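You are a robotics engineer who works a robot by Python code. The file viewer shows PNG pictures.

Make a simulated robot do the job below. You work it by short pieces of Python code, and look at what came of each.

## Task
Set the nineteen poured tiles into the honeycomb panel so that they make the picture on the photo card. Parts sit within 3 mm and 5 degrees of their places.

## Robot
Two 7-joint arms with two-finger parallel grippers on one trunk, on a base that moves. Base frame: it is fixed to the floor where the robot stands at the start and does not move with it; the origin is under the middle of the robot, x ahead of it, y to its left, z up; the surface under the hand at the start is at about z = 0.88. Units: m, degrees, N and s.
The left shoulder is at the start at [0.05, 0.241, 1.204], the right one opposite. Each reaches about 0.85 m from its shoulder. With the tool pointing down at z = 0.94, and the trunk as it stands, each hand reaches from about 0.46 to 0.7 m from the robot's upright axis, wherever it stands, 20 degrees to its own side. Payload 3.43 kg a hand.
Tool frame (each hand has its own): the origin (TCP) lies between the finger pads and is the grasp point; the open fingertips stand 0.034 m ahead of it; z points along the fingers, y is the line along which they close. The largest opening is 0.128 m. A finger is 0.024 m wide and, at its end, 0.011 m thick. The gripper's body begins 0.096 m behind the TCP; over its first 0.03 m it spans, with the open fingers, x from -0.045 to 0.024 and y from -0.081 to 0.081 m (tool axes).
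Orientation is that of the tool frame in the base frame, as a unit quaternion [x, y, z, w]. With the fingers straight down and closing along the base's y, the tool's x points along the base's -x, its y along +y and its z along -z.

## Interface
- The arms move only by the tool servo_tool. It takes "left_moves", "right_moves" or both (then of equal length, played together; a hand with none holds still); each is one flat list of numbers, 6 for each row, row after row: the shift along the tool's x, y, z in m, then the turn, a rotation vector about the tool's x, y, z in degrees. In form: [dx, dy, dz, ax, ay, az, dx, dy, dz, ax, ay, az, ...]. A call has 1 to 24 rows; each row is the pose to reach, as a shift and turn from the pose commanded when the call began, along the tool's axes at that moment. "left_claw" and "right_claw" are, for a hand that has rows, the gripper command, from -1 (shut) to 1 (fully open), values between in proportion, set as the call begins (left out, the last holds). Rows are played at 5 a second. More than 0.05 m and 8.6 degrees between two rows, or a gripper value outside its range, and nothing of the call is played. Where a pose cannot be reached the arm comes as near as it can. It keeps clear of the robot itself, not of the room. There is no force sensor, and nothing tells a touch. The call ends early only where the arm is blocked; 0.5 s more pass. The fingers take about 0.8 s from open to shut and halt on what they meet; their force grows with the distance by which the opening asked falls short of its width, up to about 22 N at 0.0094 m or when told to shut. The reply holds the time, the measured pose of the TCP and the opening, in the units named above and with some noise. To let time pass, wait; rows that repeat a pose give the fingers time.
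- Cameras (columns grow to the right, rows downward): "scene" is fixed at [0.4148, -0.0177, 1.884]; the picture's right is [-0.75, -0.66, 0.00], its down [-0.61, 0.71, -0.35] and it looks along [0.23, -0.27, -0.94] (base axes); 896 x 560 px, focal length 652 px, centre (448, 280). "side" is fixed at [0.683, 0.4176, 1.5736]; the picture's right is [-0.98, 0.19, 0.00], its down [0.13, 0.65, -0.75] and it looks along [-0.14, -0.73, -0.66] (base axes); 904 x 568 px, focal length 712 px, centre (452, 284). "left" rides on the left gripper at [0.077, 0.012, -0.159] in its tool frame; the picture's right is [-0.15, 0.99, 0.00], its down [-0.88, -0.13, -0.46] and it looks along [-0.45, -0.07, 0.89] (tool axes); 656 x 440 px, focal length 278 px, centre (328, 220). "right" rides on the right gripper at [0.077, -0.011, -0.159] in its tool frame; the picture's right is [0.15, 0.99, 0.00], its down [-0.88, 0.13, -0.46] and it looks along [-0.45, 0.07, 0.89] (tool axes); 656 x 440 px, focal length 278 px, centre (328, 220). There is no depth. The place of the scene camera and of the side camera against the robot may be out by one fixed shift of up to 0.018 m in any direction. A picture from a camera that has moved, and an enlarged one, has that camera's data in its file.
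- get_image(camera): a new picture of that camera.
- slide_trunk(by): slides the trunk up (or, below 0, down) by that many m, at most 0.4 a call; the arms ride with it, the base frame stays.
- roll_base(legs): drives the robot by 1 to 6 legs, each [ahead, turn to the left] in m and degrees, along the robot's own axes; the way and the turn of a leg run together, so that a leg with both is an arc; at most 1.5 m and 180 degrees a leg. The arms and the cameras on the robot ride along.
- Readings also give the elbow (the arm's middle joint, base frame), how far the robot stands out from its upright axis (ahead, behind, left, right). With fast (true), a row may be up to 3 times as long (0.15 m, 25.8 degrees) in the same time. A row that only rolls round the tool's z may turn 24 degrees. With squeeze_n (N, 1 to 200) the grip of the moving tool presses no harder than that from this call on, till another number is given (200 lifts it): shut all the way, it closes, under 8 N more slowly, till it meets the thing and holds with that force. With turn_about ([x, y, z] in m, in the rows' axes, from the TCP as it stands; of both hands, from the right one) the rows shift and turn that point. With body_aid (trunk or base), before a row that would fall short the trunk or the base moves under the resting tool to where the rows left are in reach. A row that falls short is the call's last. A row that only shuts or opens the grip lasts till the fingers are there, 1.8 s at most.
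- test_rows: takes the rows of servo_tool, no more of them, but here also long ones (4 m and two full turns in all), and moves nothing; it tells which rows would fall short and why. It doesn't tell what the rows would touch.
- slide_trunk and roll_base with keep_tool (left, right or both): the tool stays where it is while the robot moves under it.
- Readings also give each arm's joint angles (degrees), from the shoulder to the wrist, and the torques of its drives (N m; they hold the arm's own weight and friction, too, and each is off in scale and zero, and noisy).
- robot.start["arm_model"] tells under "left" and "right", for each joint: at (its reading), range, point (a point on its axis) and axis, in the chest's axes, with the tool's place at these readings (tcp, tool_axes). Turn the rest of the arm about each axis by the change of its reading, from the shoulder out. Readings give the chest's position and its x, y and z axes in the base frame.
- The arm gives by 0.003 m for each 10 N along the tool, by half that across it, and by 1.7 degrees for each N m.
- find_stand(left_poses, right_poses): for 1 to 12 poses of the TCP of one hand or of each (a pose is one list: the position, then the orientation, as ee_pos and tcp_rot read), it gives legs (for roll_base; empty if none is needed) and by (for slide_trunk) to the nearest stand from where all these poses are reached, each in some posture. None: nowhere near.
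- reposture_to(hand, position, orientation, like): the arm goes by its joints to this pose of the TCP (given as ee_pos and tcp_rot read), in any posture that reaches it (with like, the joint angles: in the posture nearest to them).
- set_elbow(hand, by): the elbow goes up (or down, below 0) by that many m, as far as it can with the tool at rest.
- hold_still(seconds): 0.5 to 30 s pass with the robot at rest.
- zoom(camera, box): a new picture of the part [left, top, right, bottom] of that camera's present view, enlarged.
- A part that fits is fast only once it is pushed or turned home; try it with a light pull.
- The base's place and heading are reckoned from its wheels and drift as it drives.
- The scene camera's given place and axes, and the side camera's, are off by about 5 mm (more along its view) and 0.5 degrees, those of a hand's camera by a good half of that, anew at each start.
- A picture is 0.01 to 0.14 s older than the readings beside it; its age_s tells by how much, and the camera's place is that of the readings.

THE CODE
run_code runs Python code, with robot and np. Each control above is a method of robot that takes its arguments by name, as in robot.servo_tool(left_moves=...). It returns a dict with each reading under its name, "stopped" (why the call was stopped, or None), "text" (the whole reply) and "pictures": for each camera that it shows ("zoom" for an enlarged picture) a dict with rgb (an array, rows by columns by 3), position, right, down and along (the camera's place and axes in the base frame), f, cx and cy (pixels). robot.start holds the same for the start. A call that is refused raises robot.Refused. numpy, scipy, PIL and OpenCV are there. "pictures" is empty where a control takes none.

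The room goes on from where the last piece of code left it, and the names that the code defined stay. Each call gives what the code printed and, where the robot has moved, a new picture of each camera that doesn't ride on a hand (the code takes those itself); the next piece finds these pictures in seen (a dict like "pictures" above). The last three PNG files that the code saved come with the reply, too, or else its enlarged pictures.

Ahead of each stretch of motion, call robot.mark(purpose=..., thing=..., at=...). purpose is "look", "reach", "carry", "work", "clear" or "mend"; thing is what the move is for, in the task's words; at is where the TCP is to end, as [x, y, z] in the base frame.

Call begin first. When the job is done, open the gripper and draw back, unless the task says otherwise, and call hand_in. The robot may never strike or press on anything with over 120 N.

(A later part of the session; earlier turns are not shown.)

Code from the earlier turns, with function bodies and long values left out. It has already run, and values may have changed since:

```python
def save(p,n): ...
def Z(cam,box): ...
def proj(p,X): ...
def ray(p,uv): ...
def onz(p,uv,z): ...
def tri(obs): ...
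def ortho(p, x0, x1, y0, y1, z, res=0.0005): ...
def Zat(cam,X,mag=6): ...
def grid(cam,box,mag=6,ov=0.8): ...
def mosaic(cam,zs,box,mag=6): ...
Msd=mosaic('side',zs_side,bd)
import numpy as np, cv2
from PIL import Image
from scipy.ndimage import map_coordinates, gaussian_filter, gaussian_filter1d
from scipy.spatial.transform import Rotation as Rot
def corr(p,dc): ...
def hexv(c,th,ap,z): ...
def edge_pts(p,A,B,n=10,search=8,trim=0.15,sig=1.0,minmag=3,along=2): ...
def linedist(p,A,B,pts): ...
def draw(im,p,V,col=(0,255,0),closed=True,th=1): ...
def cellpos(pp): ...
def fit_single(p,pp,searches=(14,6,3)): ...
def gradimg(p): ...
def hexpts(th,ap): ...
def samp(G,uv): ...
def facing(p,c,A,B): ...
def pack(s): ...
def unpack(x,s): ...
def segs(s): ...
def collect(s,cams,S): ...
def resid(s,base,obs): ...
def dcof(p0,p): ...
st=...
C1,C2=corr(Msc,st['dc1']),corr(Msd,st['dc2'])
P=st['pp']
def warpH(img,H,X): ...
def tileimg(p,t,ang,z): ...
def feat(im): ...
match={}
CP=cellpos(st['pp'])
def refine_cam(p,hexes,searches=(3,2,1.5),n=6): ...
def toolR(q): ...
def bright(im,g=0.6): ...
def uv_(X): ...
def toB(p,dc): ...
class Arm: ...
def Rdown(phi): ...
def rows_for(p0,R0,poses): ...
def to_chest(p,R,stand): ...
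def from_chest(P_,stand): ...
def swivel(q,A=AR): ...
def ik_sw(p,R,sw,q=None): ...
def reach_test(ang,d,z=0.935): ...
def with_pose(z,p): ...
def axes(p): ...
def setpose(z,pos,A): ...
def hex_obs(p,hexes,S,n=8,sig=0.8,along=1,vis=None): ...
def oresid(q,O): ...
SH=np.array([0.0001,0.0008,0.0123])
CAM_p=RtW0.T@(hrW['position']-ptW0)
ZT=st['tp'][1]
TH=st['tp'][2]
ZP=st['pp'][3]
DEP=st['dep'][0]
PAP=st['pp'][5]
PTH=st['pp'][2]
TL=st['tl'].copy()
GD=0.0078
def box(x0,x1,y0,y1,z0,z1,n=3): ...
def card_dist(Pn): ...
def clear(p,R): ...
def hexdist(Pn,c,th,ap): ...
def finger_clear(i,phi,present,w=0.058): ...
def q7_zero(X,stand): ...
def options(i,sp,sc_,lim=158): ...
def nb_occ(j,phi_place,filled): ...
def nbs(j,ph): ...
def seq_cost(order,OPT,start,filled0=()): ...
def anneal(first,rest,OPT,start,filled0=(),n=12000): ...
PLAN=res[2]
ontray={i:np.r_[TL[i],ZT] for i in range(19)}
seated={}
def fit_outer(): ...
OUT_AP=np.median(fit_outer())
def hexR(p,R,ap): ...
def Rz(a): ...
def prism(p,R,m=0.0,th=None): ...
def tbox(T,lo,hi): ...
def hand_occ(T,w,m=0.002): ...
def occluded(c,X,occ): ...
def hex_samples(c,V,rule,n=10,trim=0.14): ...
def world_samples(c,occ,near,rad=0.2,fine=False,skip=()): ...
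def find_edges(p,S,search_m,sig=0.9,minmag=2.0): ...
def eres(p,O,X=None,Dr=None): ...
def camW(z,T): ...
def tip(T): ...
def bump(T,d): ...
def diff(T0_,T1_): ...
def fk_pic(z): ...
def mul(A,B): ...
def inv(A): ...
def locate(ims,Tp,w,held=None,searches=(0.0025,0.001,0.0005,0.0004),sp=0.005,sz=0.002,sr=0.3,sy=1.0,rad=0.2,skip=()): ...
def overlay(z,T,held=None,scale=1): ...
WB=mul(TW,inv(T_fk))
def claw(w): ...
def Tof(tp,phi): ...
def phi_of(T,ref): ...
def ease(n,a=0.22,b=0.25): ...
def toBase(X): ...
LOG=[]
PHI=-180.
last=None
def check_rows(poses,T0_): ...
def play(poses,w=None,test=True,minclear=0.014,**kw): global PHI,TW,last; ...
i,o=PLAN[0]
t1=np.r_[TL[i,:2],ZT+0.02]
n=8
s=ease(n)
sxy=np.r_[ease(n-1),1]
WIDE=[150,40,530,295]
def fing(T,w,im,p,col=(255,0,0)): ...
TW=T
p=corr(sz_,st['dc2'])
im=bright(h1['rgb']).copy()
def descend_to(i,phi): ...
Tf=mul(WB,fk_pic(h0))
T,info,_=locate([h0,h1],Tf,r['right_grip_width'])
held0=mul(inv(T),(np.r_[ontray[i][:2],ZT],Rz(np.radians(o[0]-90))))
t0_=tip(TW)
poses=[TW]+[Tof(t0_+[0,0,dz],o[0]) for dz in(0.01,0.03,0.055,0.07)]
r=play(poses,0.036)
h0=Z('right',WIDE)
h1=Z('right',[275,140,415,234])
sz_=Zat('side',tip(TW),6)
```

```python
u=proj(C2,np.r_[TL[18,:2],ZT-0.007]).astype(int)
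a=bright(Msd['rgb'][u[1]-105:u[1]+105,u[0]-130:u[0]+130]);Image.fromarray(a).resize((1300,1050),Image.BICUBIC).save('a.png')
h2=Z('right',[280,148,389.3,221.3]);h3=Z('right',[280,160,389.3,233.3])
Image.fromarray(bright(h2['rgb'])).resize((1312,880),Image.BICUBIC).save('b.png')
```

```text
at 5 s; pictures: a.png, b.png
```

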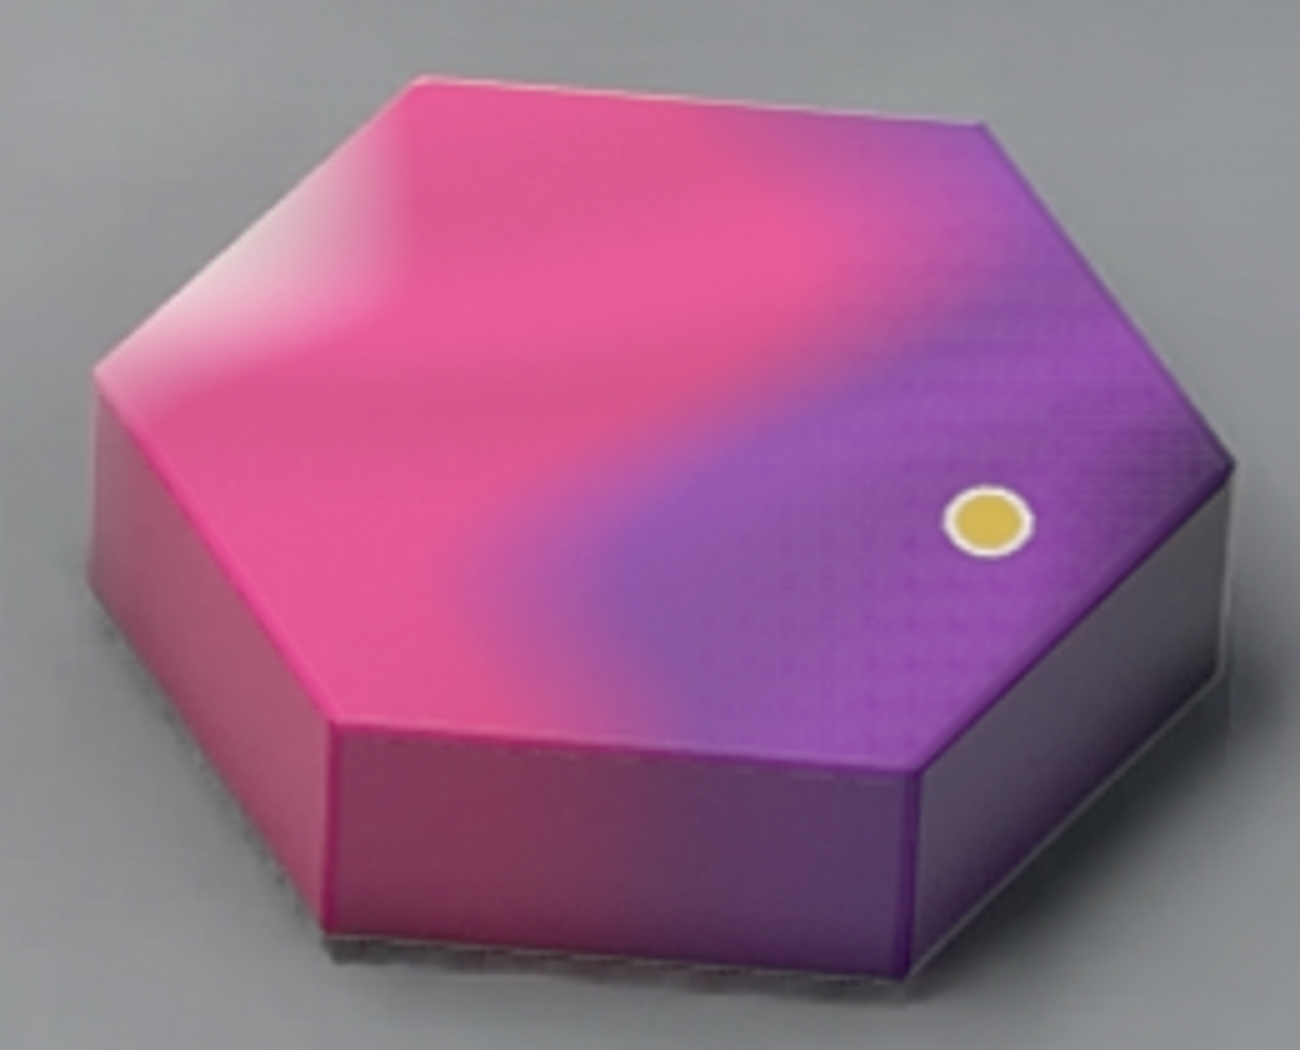

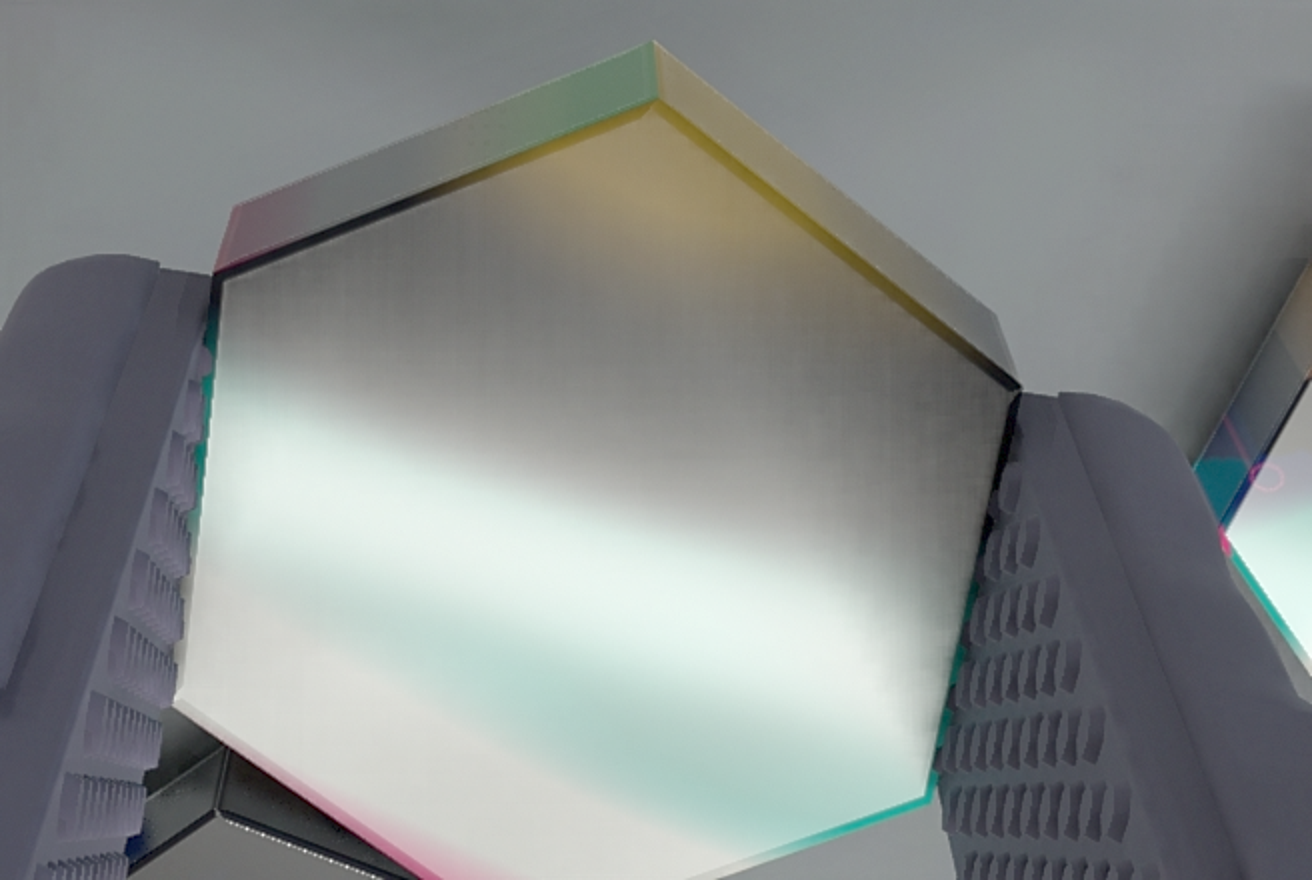

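```python
from scipy.optimize import minimize
BV=0.0006; APO=0.0236; THW=0.0138  # bevel, outer apothem, depth of the wall's lower edge
def tile_lines(c,T,n=10,bottom=True,geo=None):
    "samples (world) of a tile with top-centre pose T seen from c"
    apo,bv,thw=geo or (APO,BV,THW); p,R=T; cl=R.T@(c-p)
    S=[hex_samples(cl,hexv((0,0),0,apo-bv,0),lambda f:f>-0.8,n),hex_samples(cl,hexv((0,0),0,apo,-bv),lambda f:f>-1.0,n)]
    if bottom:S.append(hex_samples(cl,hexv((0,0),0,apo,-thw),lambda f:f>0.12,n))
    S=np.concatenate(S);return np.c_[S[:,:3]@R.T+p,S[:,3:]@R.T]
def profiles(p,S,half=0.003,step=0.00005,sat=6.):
    "gradient profiles across the projected samples; offsets in metres"
    if len(S)==0: return None
    a=proj(p,S[:,:3]);t=proj(p,S[:,:3]+1e-3*S[:,3:6])-a;t/=np.linalg.norm(t,axis=1)[:,None];nn=np.c_[-t[:,1],t[:,0]]
    mpp=((S[:,:3]-p['position'])@p['along'])/p['f'];H,W=p['rgb'].shape[:2]
    ok=(a[:,0]>8)&(a[:,0]<W-8)&(a[:,1]>8)&(a[:,1]<H-8)&(mpp>0)
    if ok.sum()<2: return None
    S,a,t,nn,mpp=S[ok],a[ok],t[ok],nn[ok],mpp[ok];off=np.arange(-half,half+1e-9,step);al=np.arange(-2,3)*1.2
    Pn=(a[:,None,None]+(off[None,:]/mpp[:,None])[:,:,None,None]*nn[:,None,None]+al[None,None,:,None]*t[:,None,None]-0.5).astype(np.float32).reshape(len(S),-1,2)
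    x0,y0=np.maximum(np.floor(Pn.reshape(-1,2).min(0))-3,0).astype(int);x1,y1=(np.ceil(Pn.reshape(-1,2).max(0))+4).astype(int)
    sub=np.sqrt(p['rgb'][y0:y1,x0:x1].astype(np.float32)+4)*20
    v=cv2.remap(sub,Pn[...,0]-np.float32(x0),Pn[...,1]-np.float32(y0),cv2.INTER_CUBIC,borderMode=cv2.BORDER_REPLICATE).reshape(len(S),len(off),5,3).mean(2)
    m=np.median(mpp);g=np.linalg.norm(gaussian_filter1d(v,0.6*m/step,axis=1,order=1),axis=2)*m/step
    g=np.log1p(g/sat)
    return dict(S=S,ok=ok,a=a,nn=nn,mpp=mpp,g=g,half=half,step=step,m=m)
def solve_profiles(PR,Js,sig,scales,starts=None,wt=1.0):
    "maximise the summed edge strength; offsets = J d (metres)"
    J=np.concatenate(Js);g0=np.concatenate([q['g'] for q in PR]);half,step=PR[0]['half'],PR[0]['step'];I=np.arange(len(J));K=g0.shape[1]
    Jn=J*sig;cands=[np.zeros(len(sig))] if starts is None else [s/sig for s in starts]
    for sc_ in scales:
        g=gaussian_filter1d(g0,max(sc_/step,0.5),axis=1,mode='nearest');dg=np.gradient(g,axis=1)/step
        def f(x):
            o=np.clip((Jn@x+half)/step,0,K-1.001);j=o.astype(int);fr=o-j
            return -wt*(g[I,j]*(1-fr)+g[I,j+1]*fr).sum()+0.5*x@x,-wt*Jn.T@(dg[I,j]*(1-fr)+dg[I,j+1]*fr)+x
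        rs=sorted((minimize(f,x,jac=True,method='BFGS',options=dict(maxiter=60,gtol=1e-2)) for x in cands),key=lambda r:r.fun)
        cands=[r.x for r in rs[:4]]
    x=cands[0];o=np.clip((Jn@x+half)/step,0,K-1.001).astype(int)
    return x*sig,dict(n=len(J),score=round(float(g[I,o].mean()),2),bg=round(float(g.mean()),2))
def movepts(X,c,d): return c+d[:3]+(X-c)@Rot.from_rotvec(d[3:6]).as_matrix().T
def jac_obj(p,pr,c):
    J=[]
    for k in range(6):
        d=np.zeros(6);d[k]=1e-4
        J.append(((proj(p,movepts(pr['S'][:,:3],c,d))-pr['a'])*pr['nn']).sum(1)*pr['mpp']/1e-4)
    return np.array(J).T
RNG=np.random.default_rng(0)
def fit_tile(cams,T,sig,occ=(),nstart=12,geo=None,bottom=True,spread=0.6,scales=(0.00025,0.0001,0.00003),n=12,wt=0.3):
    sig=np.array(sig,float)*np.r_[[1e-3]*3,[np.pi/180]*3]
    for it in range(2):
        PR=[];Js=[]
        for p in cams:
            S=tile_lines(p['position'],T,n,bottom,geo);S=S[~occluded(p['position'],S[:,:3],list(occ))];pr=profiles(p,S)
            if pr: PR.append(pr);Js.append(jac_obj(p,pr,T[0]))
        if not PR: return T,None
        starts=[np.zeros(6)]+([RNG.normal(size=6)*np.minimum(sig,[0.001]*3+[0.02]*3)*spread for _ in range(nstart)] if it==0 else [])
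        d,info=solve_profiles(PR,Js,sig,scales if it==0 else scales[-1:],starts,wt)
        T=(T[0]+d[:3],Rot.from_rotvec(d[3:]).as_matrix()@T[1])
    return T,info
def Ttile(v): return (np.r_[v[:2],v[3]],Rz(v[2]))
ids=[0,5,8,9,10,11,12,13,15,17,18]
for apo in(0.0234,0.0235,0.0236,0.0237,0.0238):
    row=[]
    for bv in(0.0004,0.0005,0.0006,0.0007,0.0008):
        rr=[fit_tile([C1,C2],Ttile(np.r_[TL[k],ZT]),[1,1,1,0.01,0.01,1],nstart=0,geo=(apo,bv,THW),bottom=False,scales=(0.0001,0.00003)) for k in ids]
        row.append('%.3f/%.4f'%(np.mean([x[1]['score'] for x in rr]),np.median([x[0][0][2] for x in rr])))
    print(apo,row)
```

```text
0.0234 ['1.699/0.9142', '1.635/0.9144', '1.555/0.9144', '1.471/0.9145', '1.415/0.9148']
0.0235 ['1.785/0.9143', '1.732/0.9143', '1.657/0.9145', '1.590/0.9147', '1.513/0.9149']
0.0236 ['1.840/0.9142', '1.777/0.9144', '1.725/0.9145', '1.656/0.9146', '1.592/0.9147']
0.0237 ['1.871/0.9140', '1.790/0.9141', '1.724/0.9144', '1.666/0.9143', '1.605/0.9146']
0.0238 ['1.885/0.9140', '1.794/0.9140', '1.699/0.9140', '1.625/0.9143', '1.562/0.9144']
at 5 s; pictures: none, as the robot has not moved
```

```python
APO=0.02365;BV=0.0006;ZT=0.9144
for thw in(0.0132,0.0135,0.0138,0.0141,0.0144,0.0147,0.015):
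    rr=[fit_tile([C1,C2],Ttile(np.r_[TL[k],ZT]),[1,1,0.05,0.01,0.01,1],nstart=0,geo=(APO,BV,thw),scales=(0.0001,0.00003)) for k in ids]
    print(thw,np.mean([x[1]['score'] for x in rr]).round(3))
THW=0.0139
for k in range(19):
    Tt,inf=fit_tile([C1] if k==14 else [C1,C2],Ttile(np.r_[TL[k],ZT]),[1,1,0.03,0.01,0.01,1],nstart=4,bottom=False,spread=0.3)
    new=np.r_[Tt[0][:2],np.arctan2(Tt[1][1,0],Tt[1][0,0])];print(k,((new-TL[k])*[1000,1000,57.3]).round(2),inf['score'],end='; ')
    TL[k]=new
    if k in ontray: ontray[k]=np.r_[new,ZT]
I3=(np.zeros(3),np.eye(3))
FLIP=np.array([[0,1,0],[1,0,0],[0,0,-1.]])
def fit_held(ims,h0_,w=0.0462,sig=(1.5,0.5,0.7,0.4,1.0,0.5),geo=None):
    # work in a frame with z up: tile-like axes
    Tup=(np.zeros(3),np.diag([1.,-1,-1]));cams=[camW(z,Tup) for z in ims]
    Tt,inf=fit_tile(cams,mul(Tup,h0_),sig,nstart=16,geo=geo)
    return mul(inv(Tup),Tt),inf
def hdesc(h): return np.r_[h[0]*1000,np.degrees(Rot.from_matrix(h[1]@FLIP.T).as_rotvec())].round(2)
hn=(np.array([0,0,0.034-0.0083]),FLIP)
print()
for thw in(0.0135,0.0139,0.0143):
  for ims in([h2],[h3],[h1]):
    h,inf=fit_held(ims,hn,geo=(APO,BV,thw));print(thw,hdesc(h),inf)
held,inf=fit_held([h3,h1],hn)
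def ov_tile(z,p,Tt):
    im=cv2.resize(bright(z['rgb']),None,fx=2,fy=2,interpolation=cv2.INTER_CUBIC);S=tile_lines(p['position'],Tt,14)
    for u in proj(p,S[:,:3])*2-0.5: cv2.circle(im,(int(round(u[0]*16)),int(round(u[1]*16))),20,(255,0,0),-1,cv2.LINE_AA,4)
    return im
Image.fromarray(ov_tile(h1,camW(h1,TW),mul(TW,held))).save('a.png')
```

```text
0.0132 1.65
0.0135 1.649
0.0138 1.638
0.0141 1.626
0.0144 1.611
0.0147 1.576
0.015 1.595
0 [-0.04 -0.05 -0.06] 1.58; 1 [-0.13 -0.02 -0.11] 1.44; 2 [ 0.01 -0.09  0.01] 1.77; 3 [0.18 0.36 0.26] 1.53; 4 [ 0.05 -0.02 -0.28] 1.28; 5 [ 0.05  0.01 -0.09] 1.55; 6 [-0.15  0.5  -0.08] 1.64; 7 [-0.05  0.06 -0.02] 1.69; 8 [0.05 0.   0.16] 1.63; 9 [ 0.1  -0.17  0.2 ] 1.64; 10 [ 0.16 -0.   -0.02] 1.68; 11 [-0.03  0.08  0.49] 1.93; 12 [-0.05  0.31  0.03] 1.75; 13 [-0.04  0.03 -0.54] 1.75; 14 [-0.07 -0.05 -0.11] 1.55; 15 [-0.2  0.4  0.1] 1.58; 16 [-0.26  0.48 -0.2 ] 1.92; 17 [-0.05  0.32  0.17] 2.09; 18 [-0.01  0.17 -0.24] 1.62; 
0.0135 [ 0.66 -0.04 26.39  0.3  -0.18  0.01] {'n': 147, 'score': 1.73, 'bg': 0.5}
0.0135 [ 0.64 -0.04 26.37  0.23 -0.36  0.06] {'n': 144, 'score': 1.74, 'bg': 0.53}
0.0135 [ 0.82 -0.12 25.75  0.35 -0.35  0.09] {'n': 168, 'score': 1.83, 'bg': 0.57}
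0.0139 [ 0.61 -0.03 26.48  0.17 -0.49  0.04] {'n': 146, 'score': 1.77, 'bg': 0.5}
0.0139 [ 0.6  -0.03 26.47  0.2  -0.5   0.04] {'n': 144, 'score': 1.77, 'bg': 0.53}
0.0139 [ 0.72 -0.08 26.    0.33 -0.59  0.1 ] {'n': 168, 'score': 1.86, 'bg': 0.57}
0.0143 [ 0.55 -0.01 26.63  0.13 -0.75  0.05] {'n': 146, 'score': 1.79, 'bg': 0.5}
0.0143 [ 0.56 -0.02 26.57  0.18 -0.73  0.02] {'n': 144, 'score': 1.78, 'bg': 0.53}
0.0143 [ 0.65 -0.06 26.2   0.31 -0.8   0.09] {'n': 168, 'score': 1.87, 'bg': 0.57}
at 5 s; pictures: a.png
```

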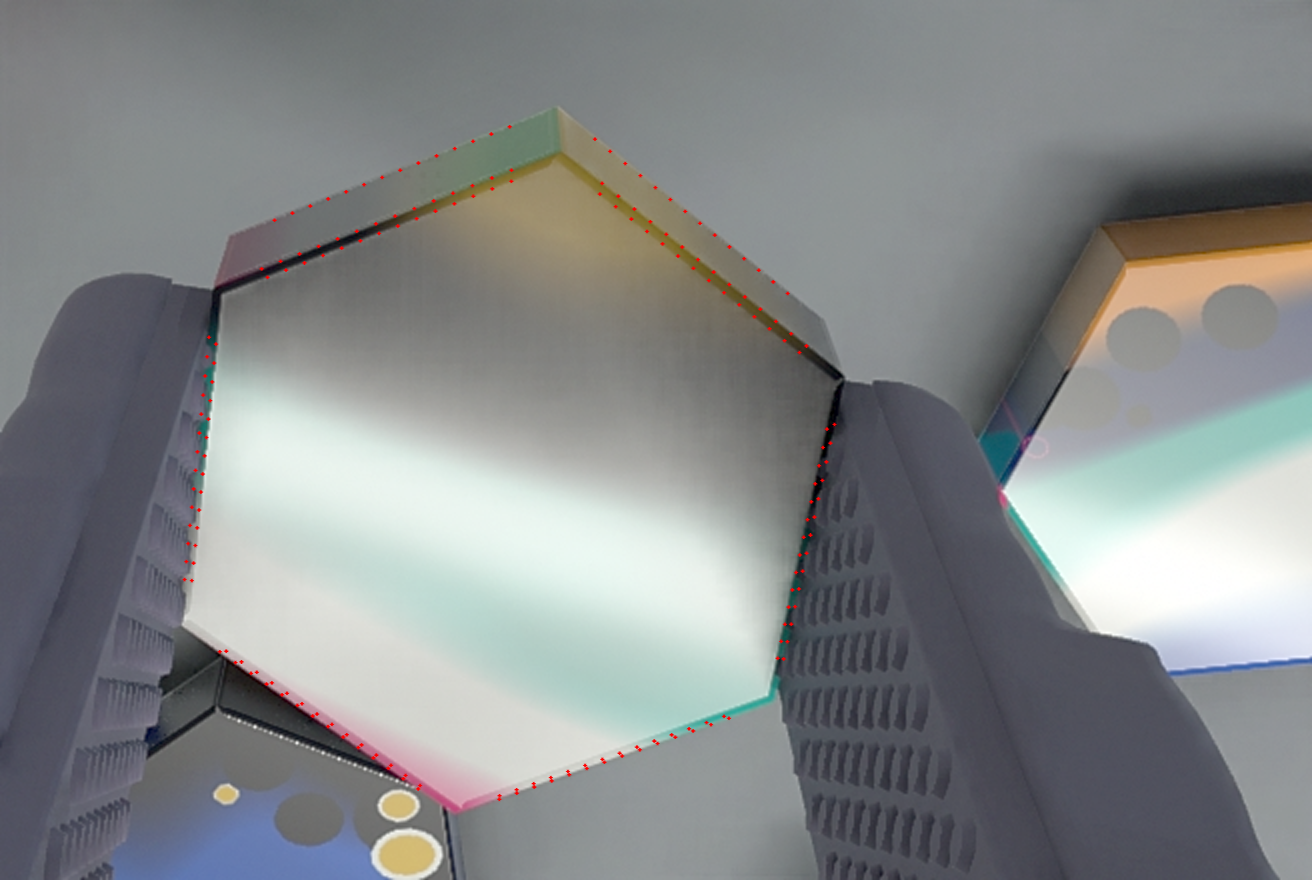

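```python
TH=0.014;THW=0.0134
A4=Z('right',[250,135,414,245]);A5=Z('right',[265,145,396.2,233]);A2=Z('right',[170,60,498,280]);A1=robot.get_image(camera='right')['pictures']['right']
def register(z,ref):
    s=ref['f']/z['f'];M=np.array([[s,0,ref['cx']-s*z['cx']+0.5*s-0.5],[0,s,ref['cy']-s*z['cy']+0.5*s-0.5]],np.float32)
    g=lambda p:cv2.GaussianBlur(cv2.cvtColor(p['rgb'],cv2.COLOR_RGB2GRAY).astype(np.float32),(0,0),1.0)
    a=g(z)
    if s<0.9:a=cv2.GaussianBlur(a,(0,0),0.8/s)
    cc_,M2=cv2.findTransformECC(a,g(ref),M.copy(),cv2.MOTION_AFFINE,(3,200,1e-7),None,1)
    c=np.array([328,220,1]);return round(cc_,4),(M2[0,0]/s-1).round(4),(M2[1,1]/s-1).round(4),((M2@c-M@c)/ref['f']*200).round(3)
for nme,z in(('h1',h1),('h2',h2),('h3',h3),('A5',A5),('A4',A4),('h0',h0)):
    print(nme,z['f'],z['cx'],z['cy'],register(z,A2 if nme!='h0' else A1), hdesc(fit_held([z],hn)[0]))
print(register(A2,A1),A2['f'],A2['cx'],A2['cy'],hdesc(fit_held([A2],hn)[0]))
```

```text
h1 1299.2 248.4 374.5 (0.9989, np.float32(0.0007), np.float32(0.0018), array([-0.04 ,  0.003])) [ 0.87 -0.16 25.56  0.33 -0.2   0.06]
h2 1665.8 288.1 432.2 (0.9985, np.float32(0.0008), np.float32(0.0034), array([-0.079, -0.005])) [ 0.68 -0.05 26.38  0.33 -0.08 -0.  ]
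h3 1665.8 288.1 360.1 (0.9987, np.float32(0.0009), np.float32(0.0015), array([-0.041,  0.004])) [ 0.66 -0.04 26.33  0.25 -0.28  0.07]
A5 1387.8 315.0 375.0 (0.9986, np.float32(0.0007), np.float32(0.0018), array([-0.032, -0.   ])) [ 0.72 -0.05 26.17  0.14 -0.24 -0.01]
A4 1110.2 312.0 340.0 (0.999, np.float32(0.0002), np.float32(0.0006), array([-0.021,  0.014])) [ 0.84 -0.13 25.66  0.26 -0.32  0.08]
h0 478.9 307.3 310.6 (0.9968, np.float32(0.0), np.float32(-0.0004), array([-0.031,  0.042])) [ 0.69 -0.07 26.3   0.19 -0.28 -0.04]
(0.9961, np.float32(-0.0003), np.float32(-0.0006), array([-0.011,  0.05 ])) 555.1 316.0 320.0 [ 0.82 -0.12 25.81  0.18 -0.11 -0.03]
at 5 s; pictures: 227_zoom.png, 228_zoom.png, 229_zoom.png
```

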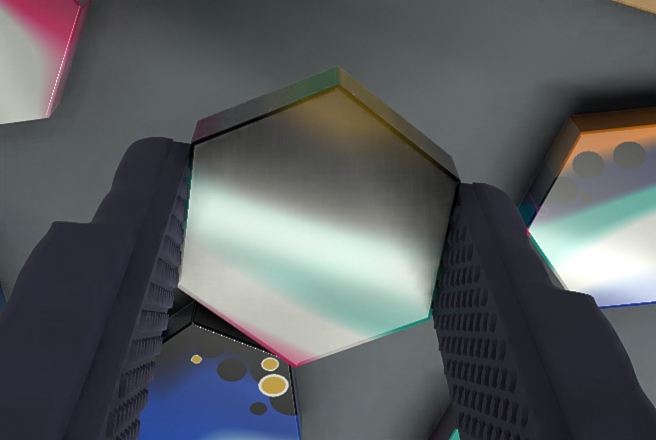

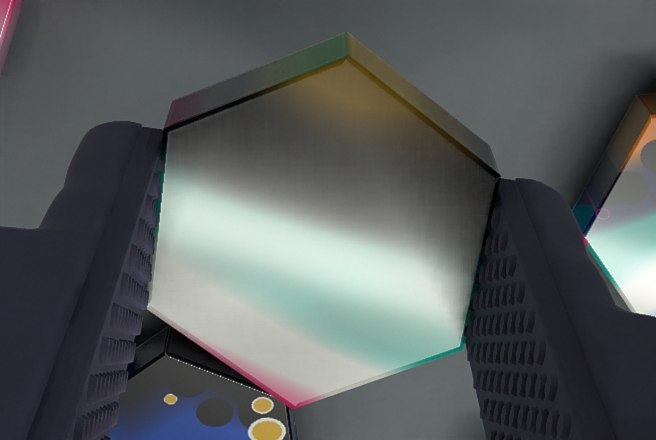

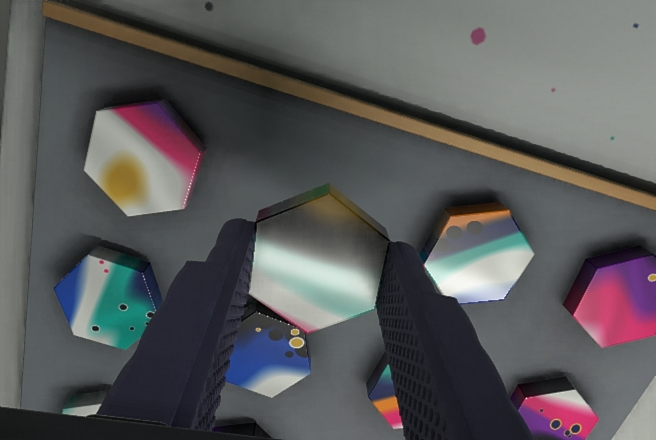

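```python
def world_lines(c,occ,near,rad=0.2,skip=(),level=0):
    objs={('t',i):v for i,v in ontray.items()};objs.update({('s',j):v for j,v in seated.items()})
    objs={k:v for k,v in objs.items() if np.hypot(*(v[:2]-near[:2]))<rad+0.07}
    pr={k:prism(*Ttile(v),0.0012) for k,v in objs.items()};out=[]
    for k,v in objs.items():
        if k in skip or np.hypot(*(v[:2]-near[:2]))>rad: continue
        S=tile_lines(c,Ttile(v),6,bottom=False)
        out.append(S[~occluded(c,S[:,:3],occ+[q for kk,q in pr.items() if kk!=k])])
    allo=occ+list(pr.values());pr0=occ+[prism(*Ttile(v),-0.0001) for v in objs.values()]
    for j in range(19):
        if np.hypot(*(CP[j]-near[:2]))>rad: continue
        if j in seated:
            S=hex_samples(c,hexv(CP[j],PTH,PAP,ZP),lambda f:f>0.05,8);out.append(S[~occluded(c,S[:,:3],pr0)]);continue
        S=np.r_[hex_samples(c,hexv(CP[j],PTH,PAP,ZP),lambda f:True),hex_samples(c,hexv(CP[j],PTH,PAP,ZP-DEP),lambda f:f<-0.06,trim=0.25,n=8)]
        out.append(S[~occluded(c,S[:,:3],allo)])
    S=hex_samples(c,hexv(P[:2],PTH+np.pi/6,OUT_AP,ZP),lambda f:True,n=50,trim=0.03)
    S=S[np.linalg.norm(S[:,:2]-near[:2],axis=1)<rad];out.append(S[~occluded(c,S[:,:3],allo)])
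    return np.concatenate(out)
def locate(ims,Tp,w,held=None,sig=(1.5,1.5,0.8,0.12,0.12,0.3),rad=0.17,skip=(),coarse=False):
    sig=np.array(sig,float)*np.r_[[1e-3]*3,[np.pi/180]*3];T=Tp
    for it in range(3 if coarse else 1):
        big=coarse and it==0
        occ=hand_occ(T,w)
        if held is not None: occ.append(prism(*mul(T,held),0.002))
        S=world_lines(T[0]+T[1]@CAM_p,occ,tip(T),rad,skip);PR=[];Js=[]
        for z in ims:
            p=camW(z,T);pr=profiles(p,S,half=0.02 if big else 0.005,step=0.0002 if big else 0.00005)
            if pr: PR.append(pr);Js.append(-jac_obj(p,pr,tip(T)))
        if big: d,info=solve_profiles(PR,Js,np.array([0.01,0.01,0.002,0.003,0.003,0.03]),(0.002,0.001,0.0004),[np.r_[a,b,0,0,0,0] for a in(-0.01,-0.005,0,0.005,0.01) for b in(-0.01,-0.005,0,0.005,0.01)],0.3)
        else: d,info=solve_profiles(PR,Js,sig,(0.0006,0.0002,0.00005),[np.zeros(6)]+[RNG.normal(size=6)*sig*[1,1,0.3,0,0,0.3] for _ in range(8)],0.1)
        T=bump(T,d)
    return T,info
BOXW=[170,50,498,270];BOXN=[250,135,414,245];BOXH=[268,146,399.2,234]
Tf=mul(WB,fk_pic(A2));T,info=locate([A2,A4],Tf,0.0462,hn);print(diff(Tf,T),info,diff(TW,T))
held,inf=fit_held([A5,A4],hn);print(hdesc(held))
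TW=T;WB=mul(T,inv(fk_pic(A2)))
r=robot.roll_base(legs=[[0,47]]);last=r;print(r['text'])
h0=Z('right',BOXW);h1=Z('right',BOXN)
Tf=mul(WB,fk_pic(h0));T,info=locate([h0,h1],Tf,0.0462,held,coarse=True,rad=0.2);print(diff(Tf,T),info)
Image.fromarray(np.vstack([overlay(h0,T,held),overlay(h1,T,held)])).save('a.png')
```

```text
[ 1.40362 -0.20624 -0.44306  0.03626  0.00726  0.04455] {'n': 300, 'score': 2.01, 'bg': 0.67} [-0.22982 -0.11213  0.64279  0.1701  -0.19827 -0.02311]
[ 0.84 -0.12 25.67  0.45 -0.32  0.09]
time: 7.7
left_ee_pos: [0.2959, 0.2276, 1.1413]
left_tcp_rot: [-0.399, 0.917, 0.0, 0.0]
left_grip_width: 0.1281
left_joint angles: [106.1, 0.9, -75.7, 86.4, 105.7, -105.0, 89.6]
left_joint torques: [12.46, 1.07, 6.56, -1.35, 0.03, 0.06, 0.13]
left_elbow: [0.0708, 0.4062, 1.2937]
right_ee_pos: [0.6265, -0.0198, 0.9981]
right_tcp_rot: [-0.295, 0.956, -0.001, -0.002]
right_grip_width: 0.0462
right_joint angles: [123.2, -7.4, 122.7, 98.0, 56.8, 62.4, 120.5]
right_joint torques: [15.08, -2.34, -7.04, -3.62, -0.15, 0.11, 0.07]
right_elbow: [0.3742, 0.0817, 1.3621]
trunk travel left (down, up): [-0.375, 0.026]
robot x, y, heading: [-0.0038, 0.0003, 46.9]
stands out: [0.46, 0.28, 0.296, 0.54]
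chest position: [-0.0001, 0.0011, 1.204]
chest axes: [[0.6815, 0.7318, 0.0], [-0.7318, 0.6815, -0.0001], [-0.0001, 0.0001, 1.0]]
[ 0.99975 -2.52293 -0.58207 -0.07179  0.05715 -0.32377] {'n': 839, 'score': 2.02, 'bg': 0.57}
at 8 s; pictures: scene, side, a.png
```

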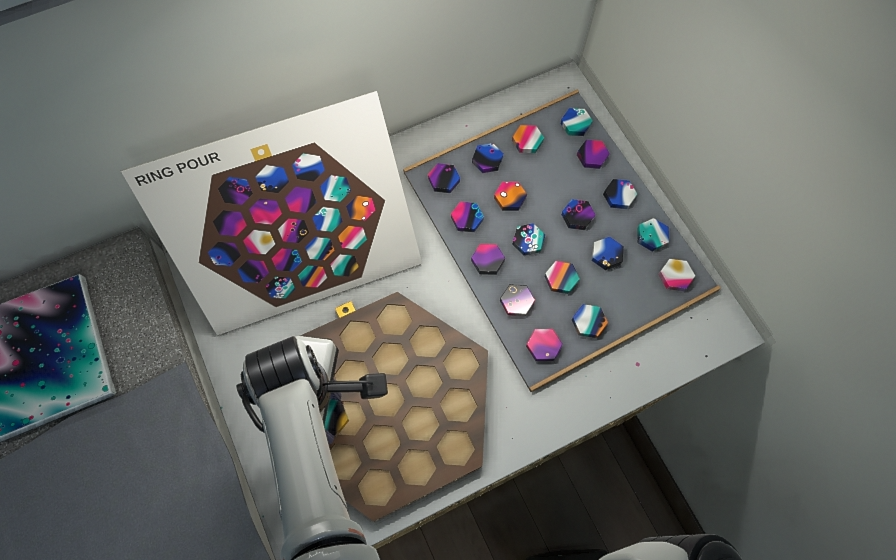

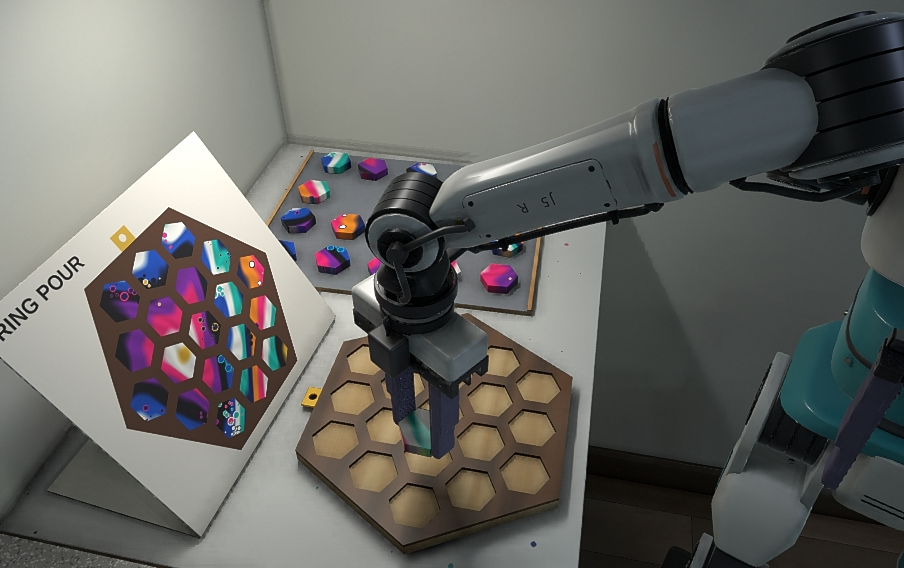

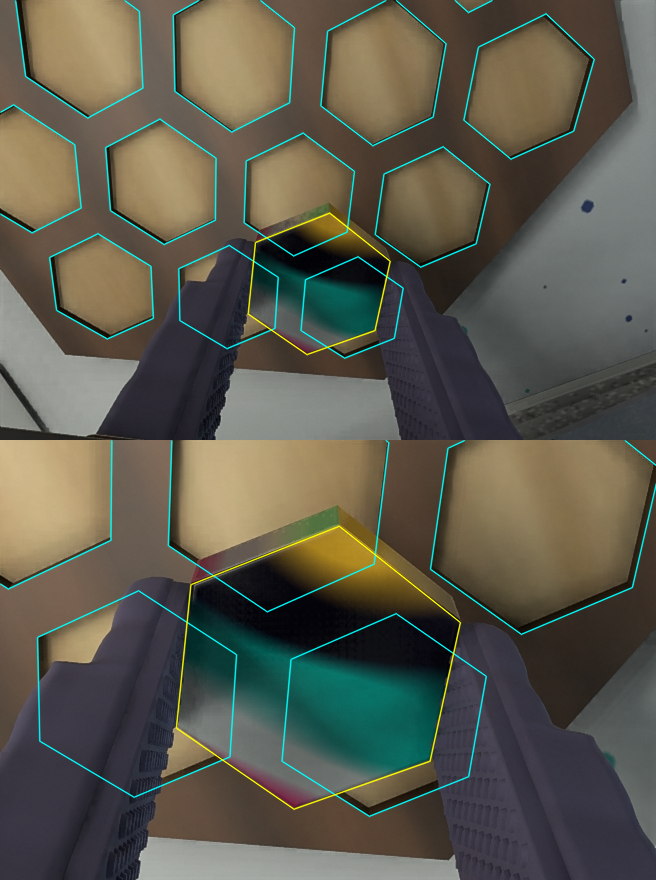

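```python
def flat(T): return Tof(tip(T),phi_of(T,PHI))
def tile_err(T,held,j):
    "error of the held tile's underside centre against pocket j: mm, mm, height over the panel top, degrees, tilt"
    p,R=mul(T,held);b=p-R[:,2]*TH;a=np.degrees(np.arctan2(R[1,0],R[0,0])-PTH)
    return np.r_[(b[:2]-CP[j])*1000,(b[2]-ZP)*1000,(a+30)%60-30,np.degrees(np.arccos(min(1,R[2,2])))]
def tip_for(held,j,phi,h):
    T_=Tof([0,0,0],phi);p,R=mul(T_,held);b=p-R[:,2]*TH
    return np.r_[CP[j],ZP+h]-b
PHI+=47;Tm=T;WB=mul(T,inv(fk_pic(h0)));TW=flat(T)
j=match[i]['cell'];ph=o[1]
t0_=tip(TW);t1=tip_for(held,j,ph,0.004)
n=6;sxy=np.r_[ease(n),1,1];zs_=np.array([0.05,0.15,0.28,0.42,0.56,0.72,0.9,1])
poses=[Tof(np.r_[t0_[:2]+a*(t1-t0_)[:2],t0_[2]+b*(t1-t0_)[2]],PHI+a*(ph-PHI)) for a,b in zip(sxy,zs_)]
r=play(poses)
def look_held(j,show=True):
    global held,Tm,pics
    h0=Z('right',BOXW);h1=Z('right',BOXN);h2=Z('right',BOXH);pics=(h0,h1,h2)
    held,inf=fit_held([h1,h2],held if 'keep' in globals() and keep else hn)
    Tm,info=locate([h0,h1],TW,0.0462,held)
    e=tile_err(Tm,held,j)
    print('held',hdesc(held),inf,'| meas-cmd',diff(TW,Tm).round(2),info,'\n   tile err',e.round(2))
    if show: Image.fromarray(np.vstack([overlay(h0,Tm,held),overlay(h1,Tm,held)])).save('a.png')
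    return e
keep=False
e=look_held(j)
sz_=Zat('side',tip(Tm),6);p=corr(sz_,st['dc2'])
Tt,inf=fit_tile([p],mul(Tm,held),[1,1,0.2,0.2,0.2,0.5],occ=hand_occ(Tm,0.0462));print('side',tile_err(I3,Tt,j).round(2),inf)
Image.fromarray(ov_tile(sz_,p,mul(Tm,held))[250:900,500:1300]).save('b.png')
```

```text
t=9.8 rows=8 w=0.0462 q=[134, -5, 129, 136, 73, 38, 82] elbow uvz=[0.313, 0.184, 1.422] chest z=1.204 wall 0.374 card 0.178 
held [ 0.99  0.   25.15  0.42  0.46  0.08] {'n': 336, 'score': 1.44, 'bg': 0.53} | meas-cmd [-1.25  0.71 -0.18 -0.04  0.01  0.09] {'n': 269, 'score': 2.06, 'bg': 0.57} 
   tile err [-1.6   0.61  4.34  0.01  0.66]
side [-1.32  1.5   4.3   0.05  0.8 ] {'n': 83, 'score': 1.6, 'bg': 0.51}
at 10 s; pictures: scene, side, a.png, b.png
```

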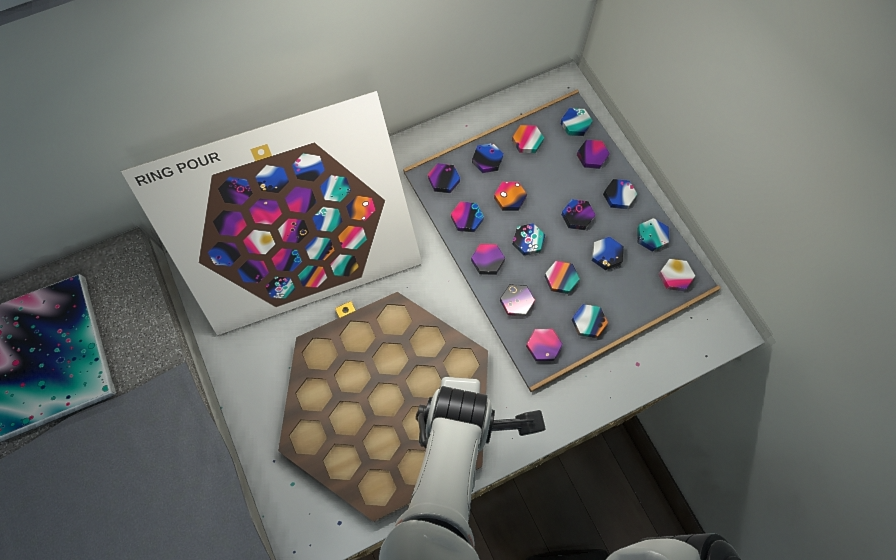

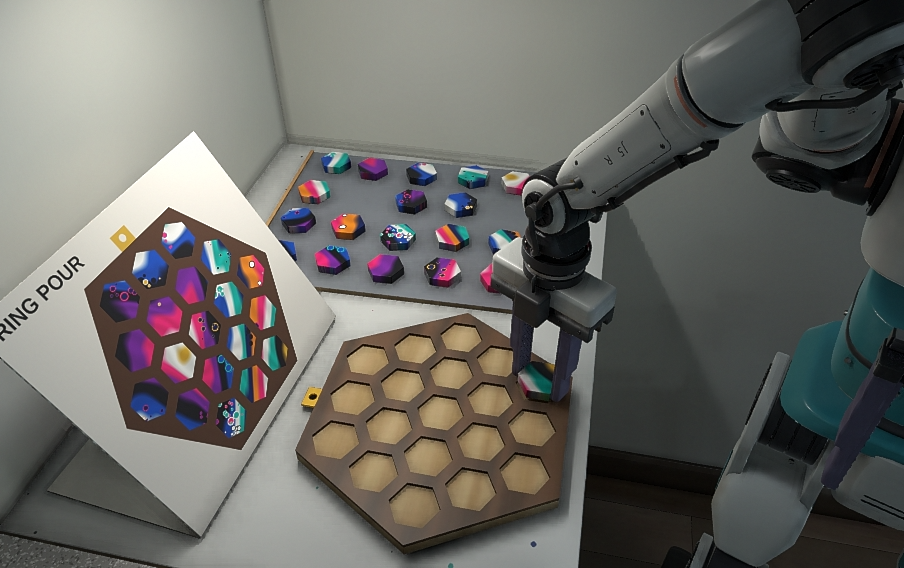

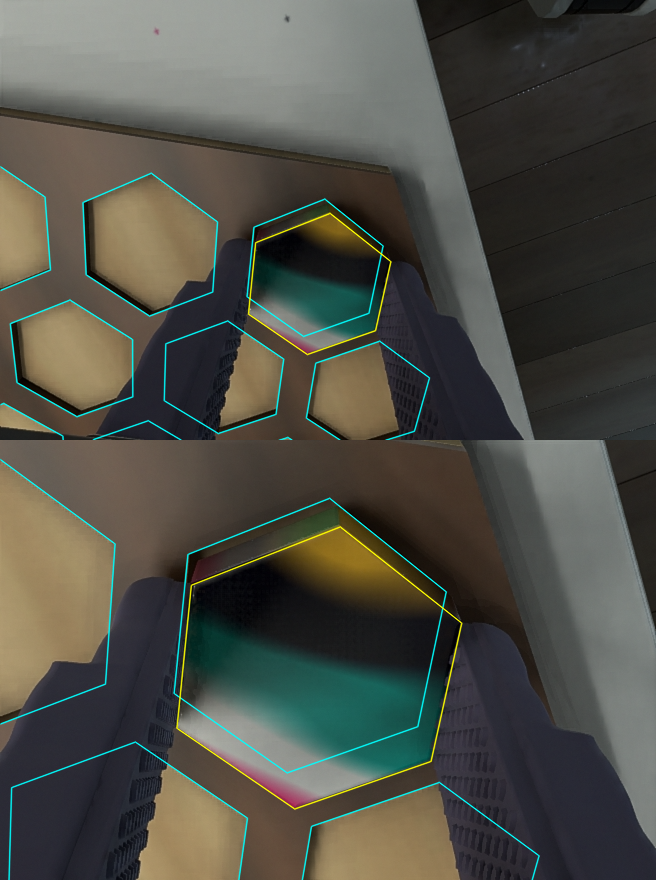

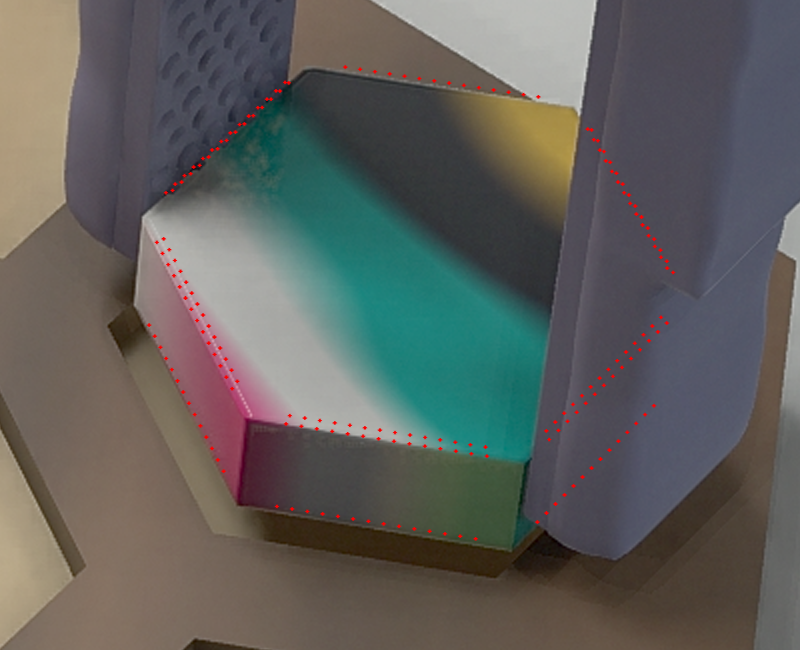

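```python
def fit_tile(cams,T,sig,occ=(),nstart=12,geo=None,bottom=True,spread=0.6,scales=(0.00025,0.0001,0.00003),n=12,wt=0.3):
    sig=np.array(sig,float)*np.r_[[1e-3]*3,[np.pi/180]*3]
    for it in range(2):
        PR=[];Js=[]
        for p in cams:
            S=tile_lines(p['position'],T,p.get('n',n),bottom,geo);S=S[~occluded(p['position'],S[:,:3],list(p.get('occ',occ)))];pr=profiles(p,S)
            if pr: PR.append(pr);Js.append(jac_obj(p,pr,T[0]))
        if not PR: return T,None
        starts=[np.zeros(6)]+([RNG.normal(size=6)*np.minimum(sig,[0.001]*3+[0.02]*3)*spread for _ in range(nstart)] if it==0 else [])
        d,info=solve_profiles(PR,Js,sig,scales if it==0 else scales[-1:],starts,wt)
        T=(T[0]+d[:3],Rot.from_rotvec(d[3:]).as_matrix()@T[1])
    info['per']=[len(q['S']) for q in PR]
    return T,info
def arm_occ(T,w):
    return hand_occ(T,w,0.0008)+[tbox(T,[-0.05,-0.05,-0.3],[0.05,0.05,-0.14]),tbox(T,[0.02,-0.035,-0.2],[0.1,0.012,-0.14])]
def others(skipcell=None): return [prism(*Ttile(v),0.0005) for k,v in seated.items() if k!=skipcell]+[prism(*Ttile(v),0.0005) for v in ontray.values()]
def joint_held(Tm,held,hp,sz_,w=0.0462):
    p=corr(sz_,st['dc2']);p['occ']=arm_occ(Tm,w)+others();p['n']=24
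    Tt,inf=fit_tile([camW(z,Tm) for z in hp]+[p],mul(Tm,held),[1,1,1,0.6,0.6,0.5],nstart=20)
    return mul(inv(Tm),Tt),inf,p
for _ in range(2):
    h_,inf,p=joint_held(Tm,held,pics[1:],sz_);print(hdesc(h_),inf,tile_err(Tm,h_,j).round(2))
held=h_
Image.fromarray(ov_tile(sz_,p,mul(Tm,held))[250:900,500:1300]).save('b.png');Image.fromarray(ov_tile(pics[2],camW(pics[2],Tm),mul(Tm,held))).save('a.png')
```

```text
[ 0.75  0.04 25.99  0.85  0.43  0.07] {'n': 504, 'score': 1.42, 'bg': 0.53, 'per': [168, 168, 168]} [-1.36  0.7   3.5   0.02  0.99]
[ 0.75  0.04 25.99  0.85  0.43  0.08] {'n': 504, 'score': 1.42, 'bg': 0.53, 'per': [168, 168, 168]} [-1.36  0.71  3.5   0.01  0.99]
at 10 s; pictures: b.png, a.png
```

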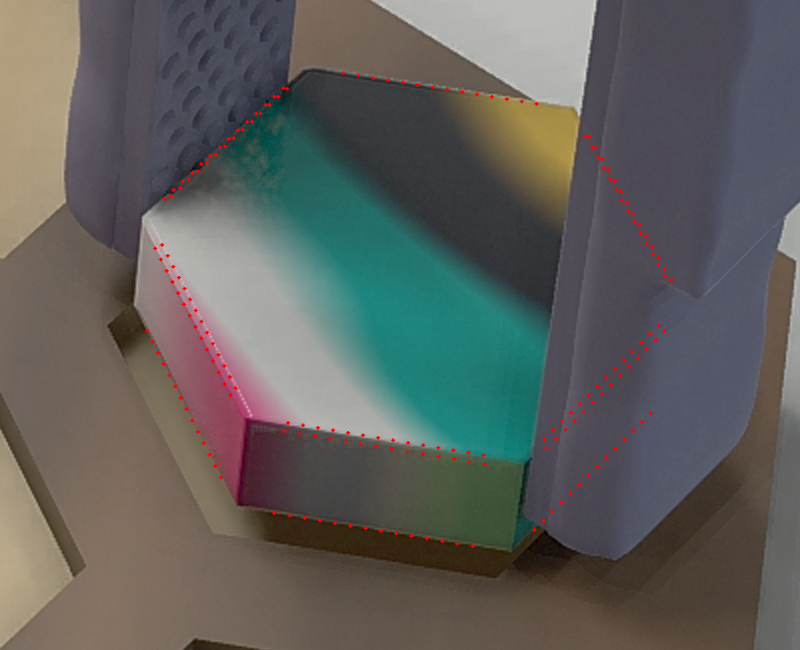

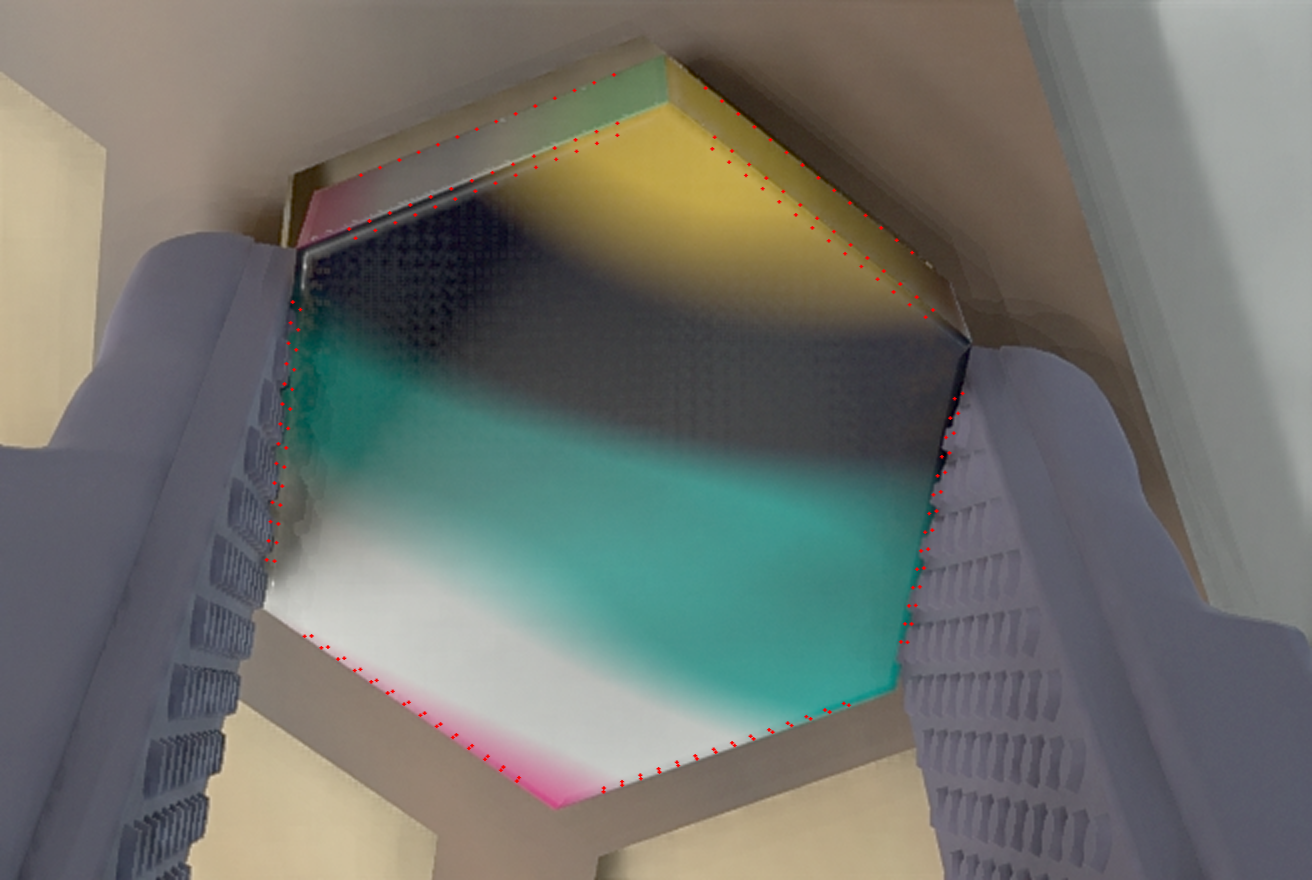

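```python
p=corr(sz_,st['dc2']);p['occ']=arm_occ(Tm,0.0462)+others();p['n']=24
cams=[camW(z,Tm) for z in (pics[2],A5,h2,h3)]+[p]
for apo in(0.0235,0.0236,0.0237,0.0238,0.0239):
    for bv in(0.0005,0.0006):
        out=[]
        for thw in(0.0134,0.0139):
            Tt,inf=fit_tile(cams,mul(Tm,held),[1,1,1,0.6,0.6,0.5],nstart=3,geo=(apo,bv,thw),spread=0.2);out.append((inf['score'],hdesc(mul(inv(Tm),Tt)).tolist(),tile_err(I3,Tt,j)[:2].round(2).tolist()))
        print(apo,bv,out)
```

```text
0.0235 0.0005 [(1.5, [0.91, -0.04, 25.67, 1.3, -1.12, 0.33], [-1.07, 0.68]), (1.54, [0.9, -0.04, 25.71, 1.25, -1.08, 0.37], [-1.08, 0.69])]
0.0235 0.0006 [(1.5, [0.99, -0.04, 25.63, 0.76, -0.64, 0.02], [-1.31, 0.67]), (1.54, [0.99, -0.03, 25.62, 0.75, -0.67, 0.1], [-1.31, 0.69])]
0.0236 0.0005 [(1.56, [0.77, -0.11, 25.92, 0.86, -0.42, 0.24], [-1.12, 0.7]), (1.61, [0.81, -0.15, 25.79, 0.34, -0.31, -0.02], [-1.23, 0.72])]
0.0236 0.0006 [(1.56, [0.87, -0.07, 25.76, 0.35, -0.28, 0.05], [-1.33, 0.74]), (1.62, [0.85, -0.06, 25.74, 0.35, -0.36, 0.05], [-1.3, 0.77])]
0.0237 0.0005 [(1.55, [0.74, -0.05, 25.95, 0.89, 0.09, 0.11], [-1.23, 0.68]), (1.56, [0.82, -0.18, 25.65, 0.75, 0.15, 0.03], [-1.24, 0.55])]
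0.0237 0.0006 [(1.53, [0.73, -0.06, 25.97, 0.91, 0.09, 0.09], [-1.21, 0.67]), (1.56, [0.82, -0.21, 25.7, 0.22, -0.23, -0.03], [-1.23, 0.68])]
0.0238 0.0005 [(1.51, [0.75, 0.06, 25.76, 0.88, 0.58, 0.3], [-1.39, 0.69]), (1.39, [0.73, 0.05, 25.78, 1.04, 0.44, 0.28], [-1.33, 0.69])]
0.0238 0.0006 [(1.5, [0.69, -0.16, 25.82, 1.28, 0.5, 0.05], [-1.14, 0.48]), (1.46, [0.61, -0.15, 26.06, 1.06, 0.11, 0.02], [-1.04, 0.64])]
0.0239 0.0005 [(1.37, [0.89, 0.4, 25.83, 1.38, 0.31, 0.03], [-1.59, 0.82]), (1.38, [0.7, 0.34, 26.37, 2.86, -0.72, 0.43], [-0.98, 0.74])]
0.0239 0.0006 [(1.44, [0.54, -0.26, 26.21, 0.6, 0.49, -0.0], [-1.06, 0.63]), (1.41, [0.54, -0.27, 26.23, 0.74, 0.49, 0.09], [-1.04, 0.6])]
at 10 s; pictures: none, as the robot has not moved
```

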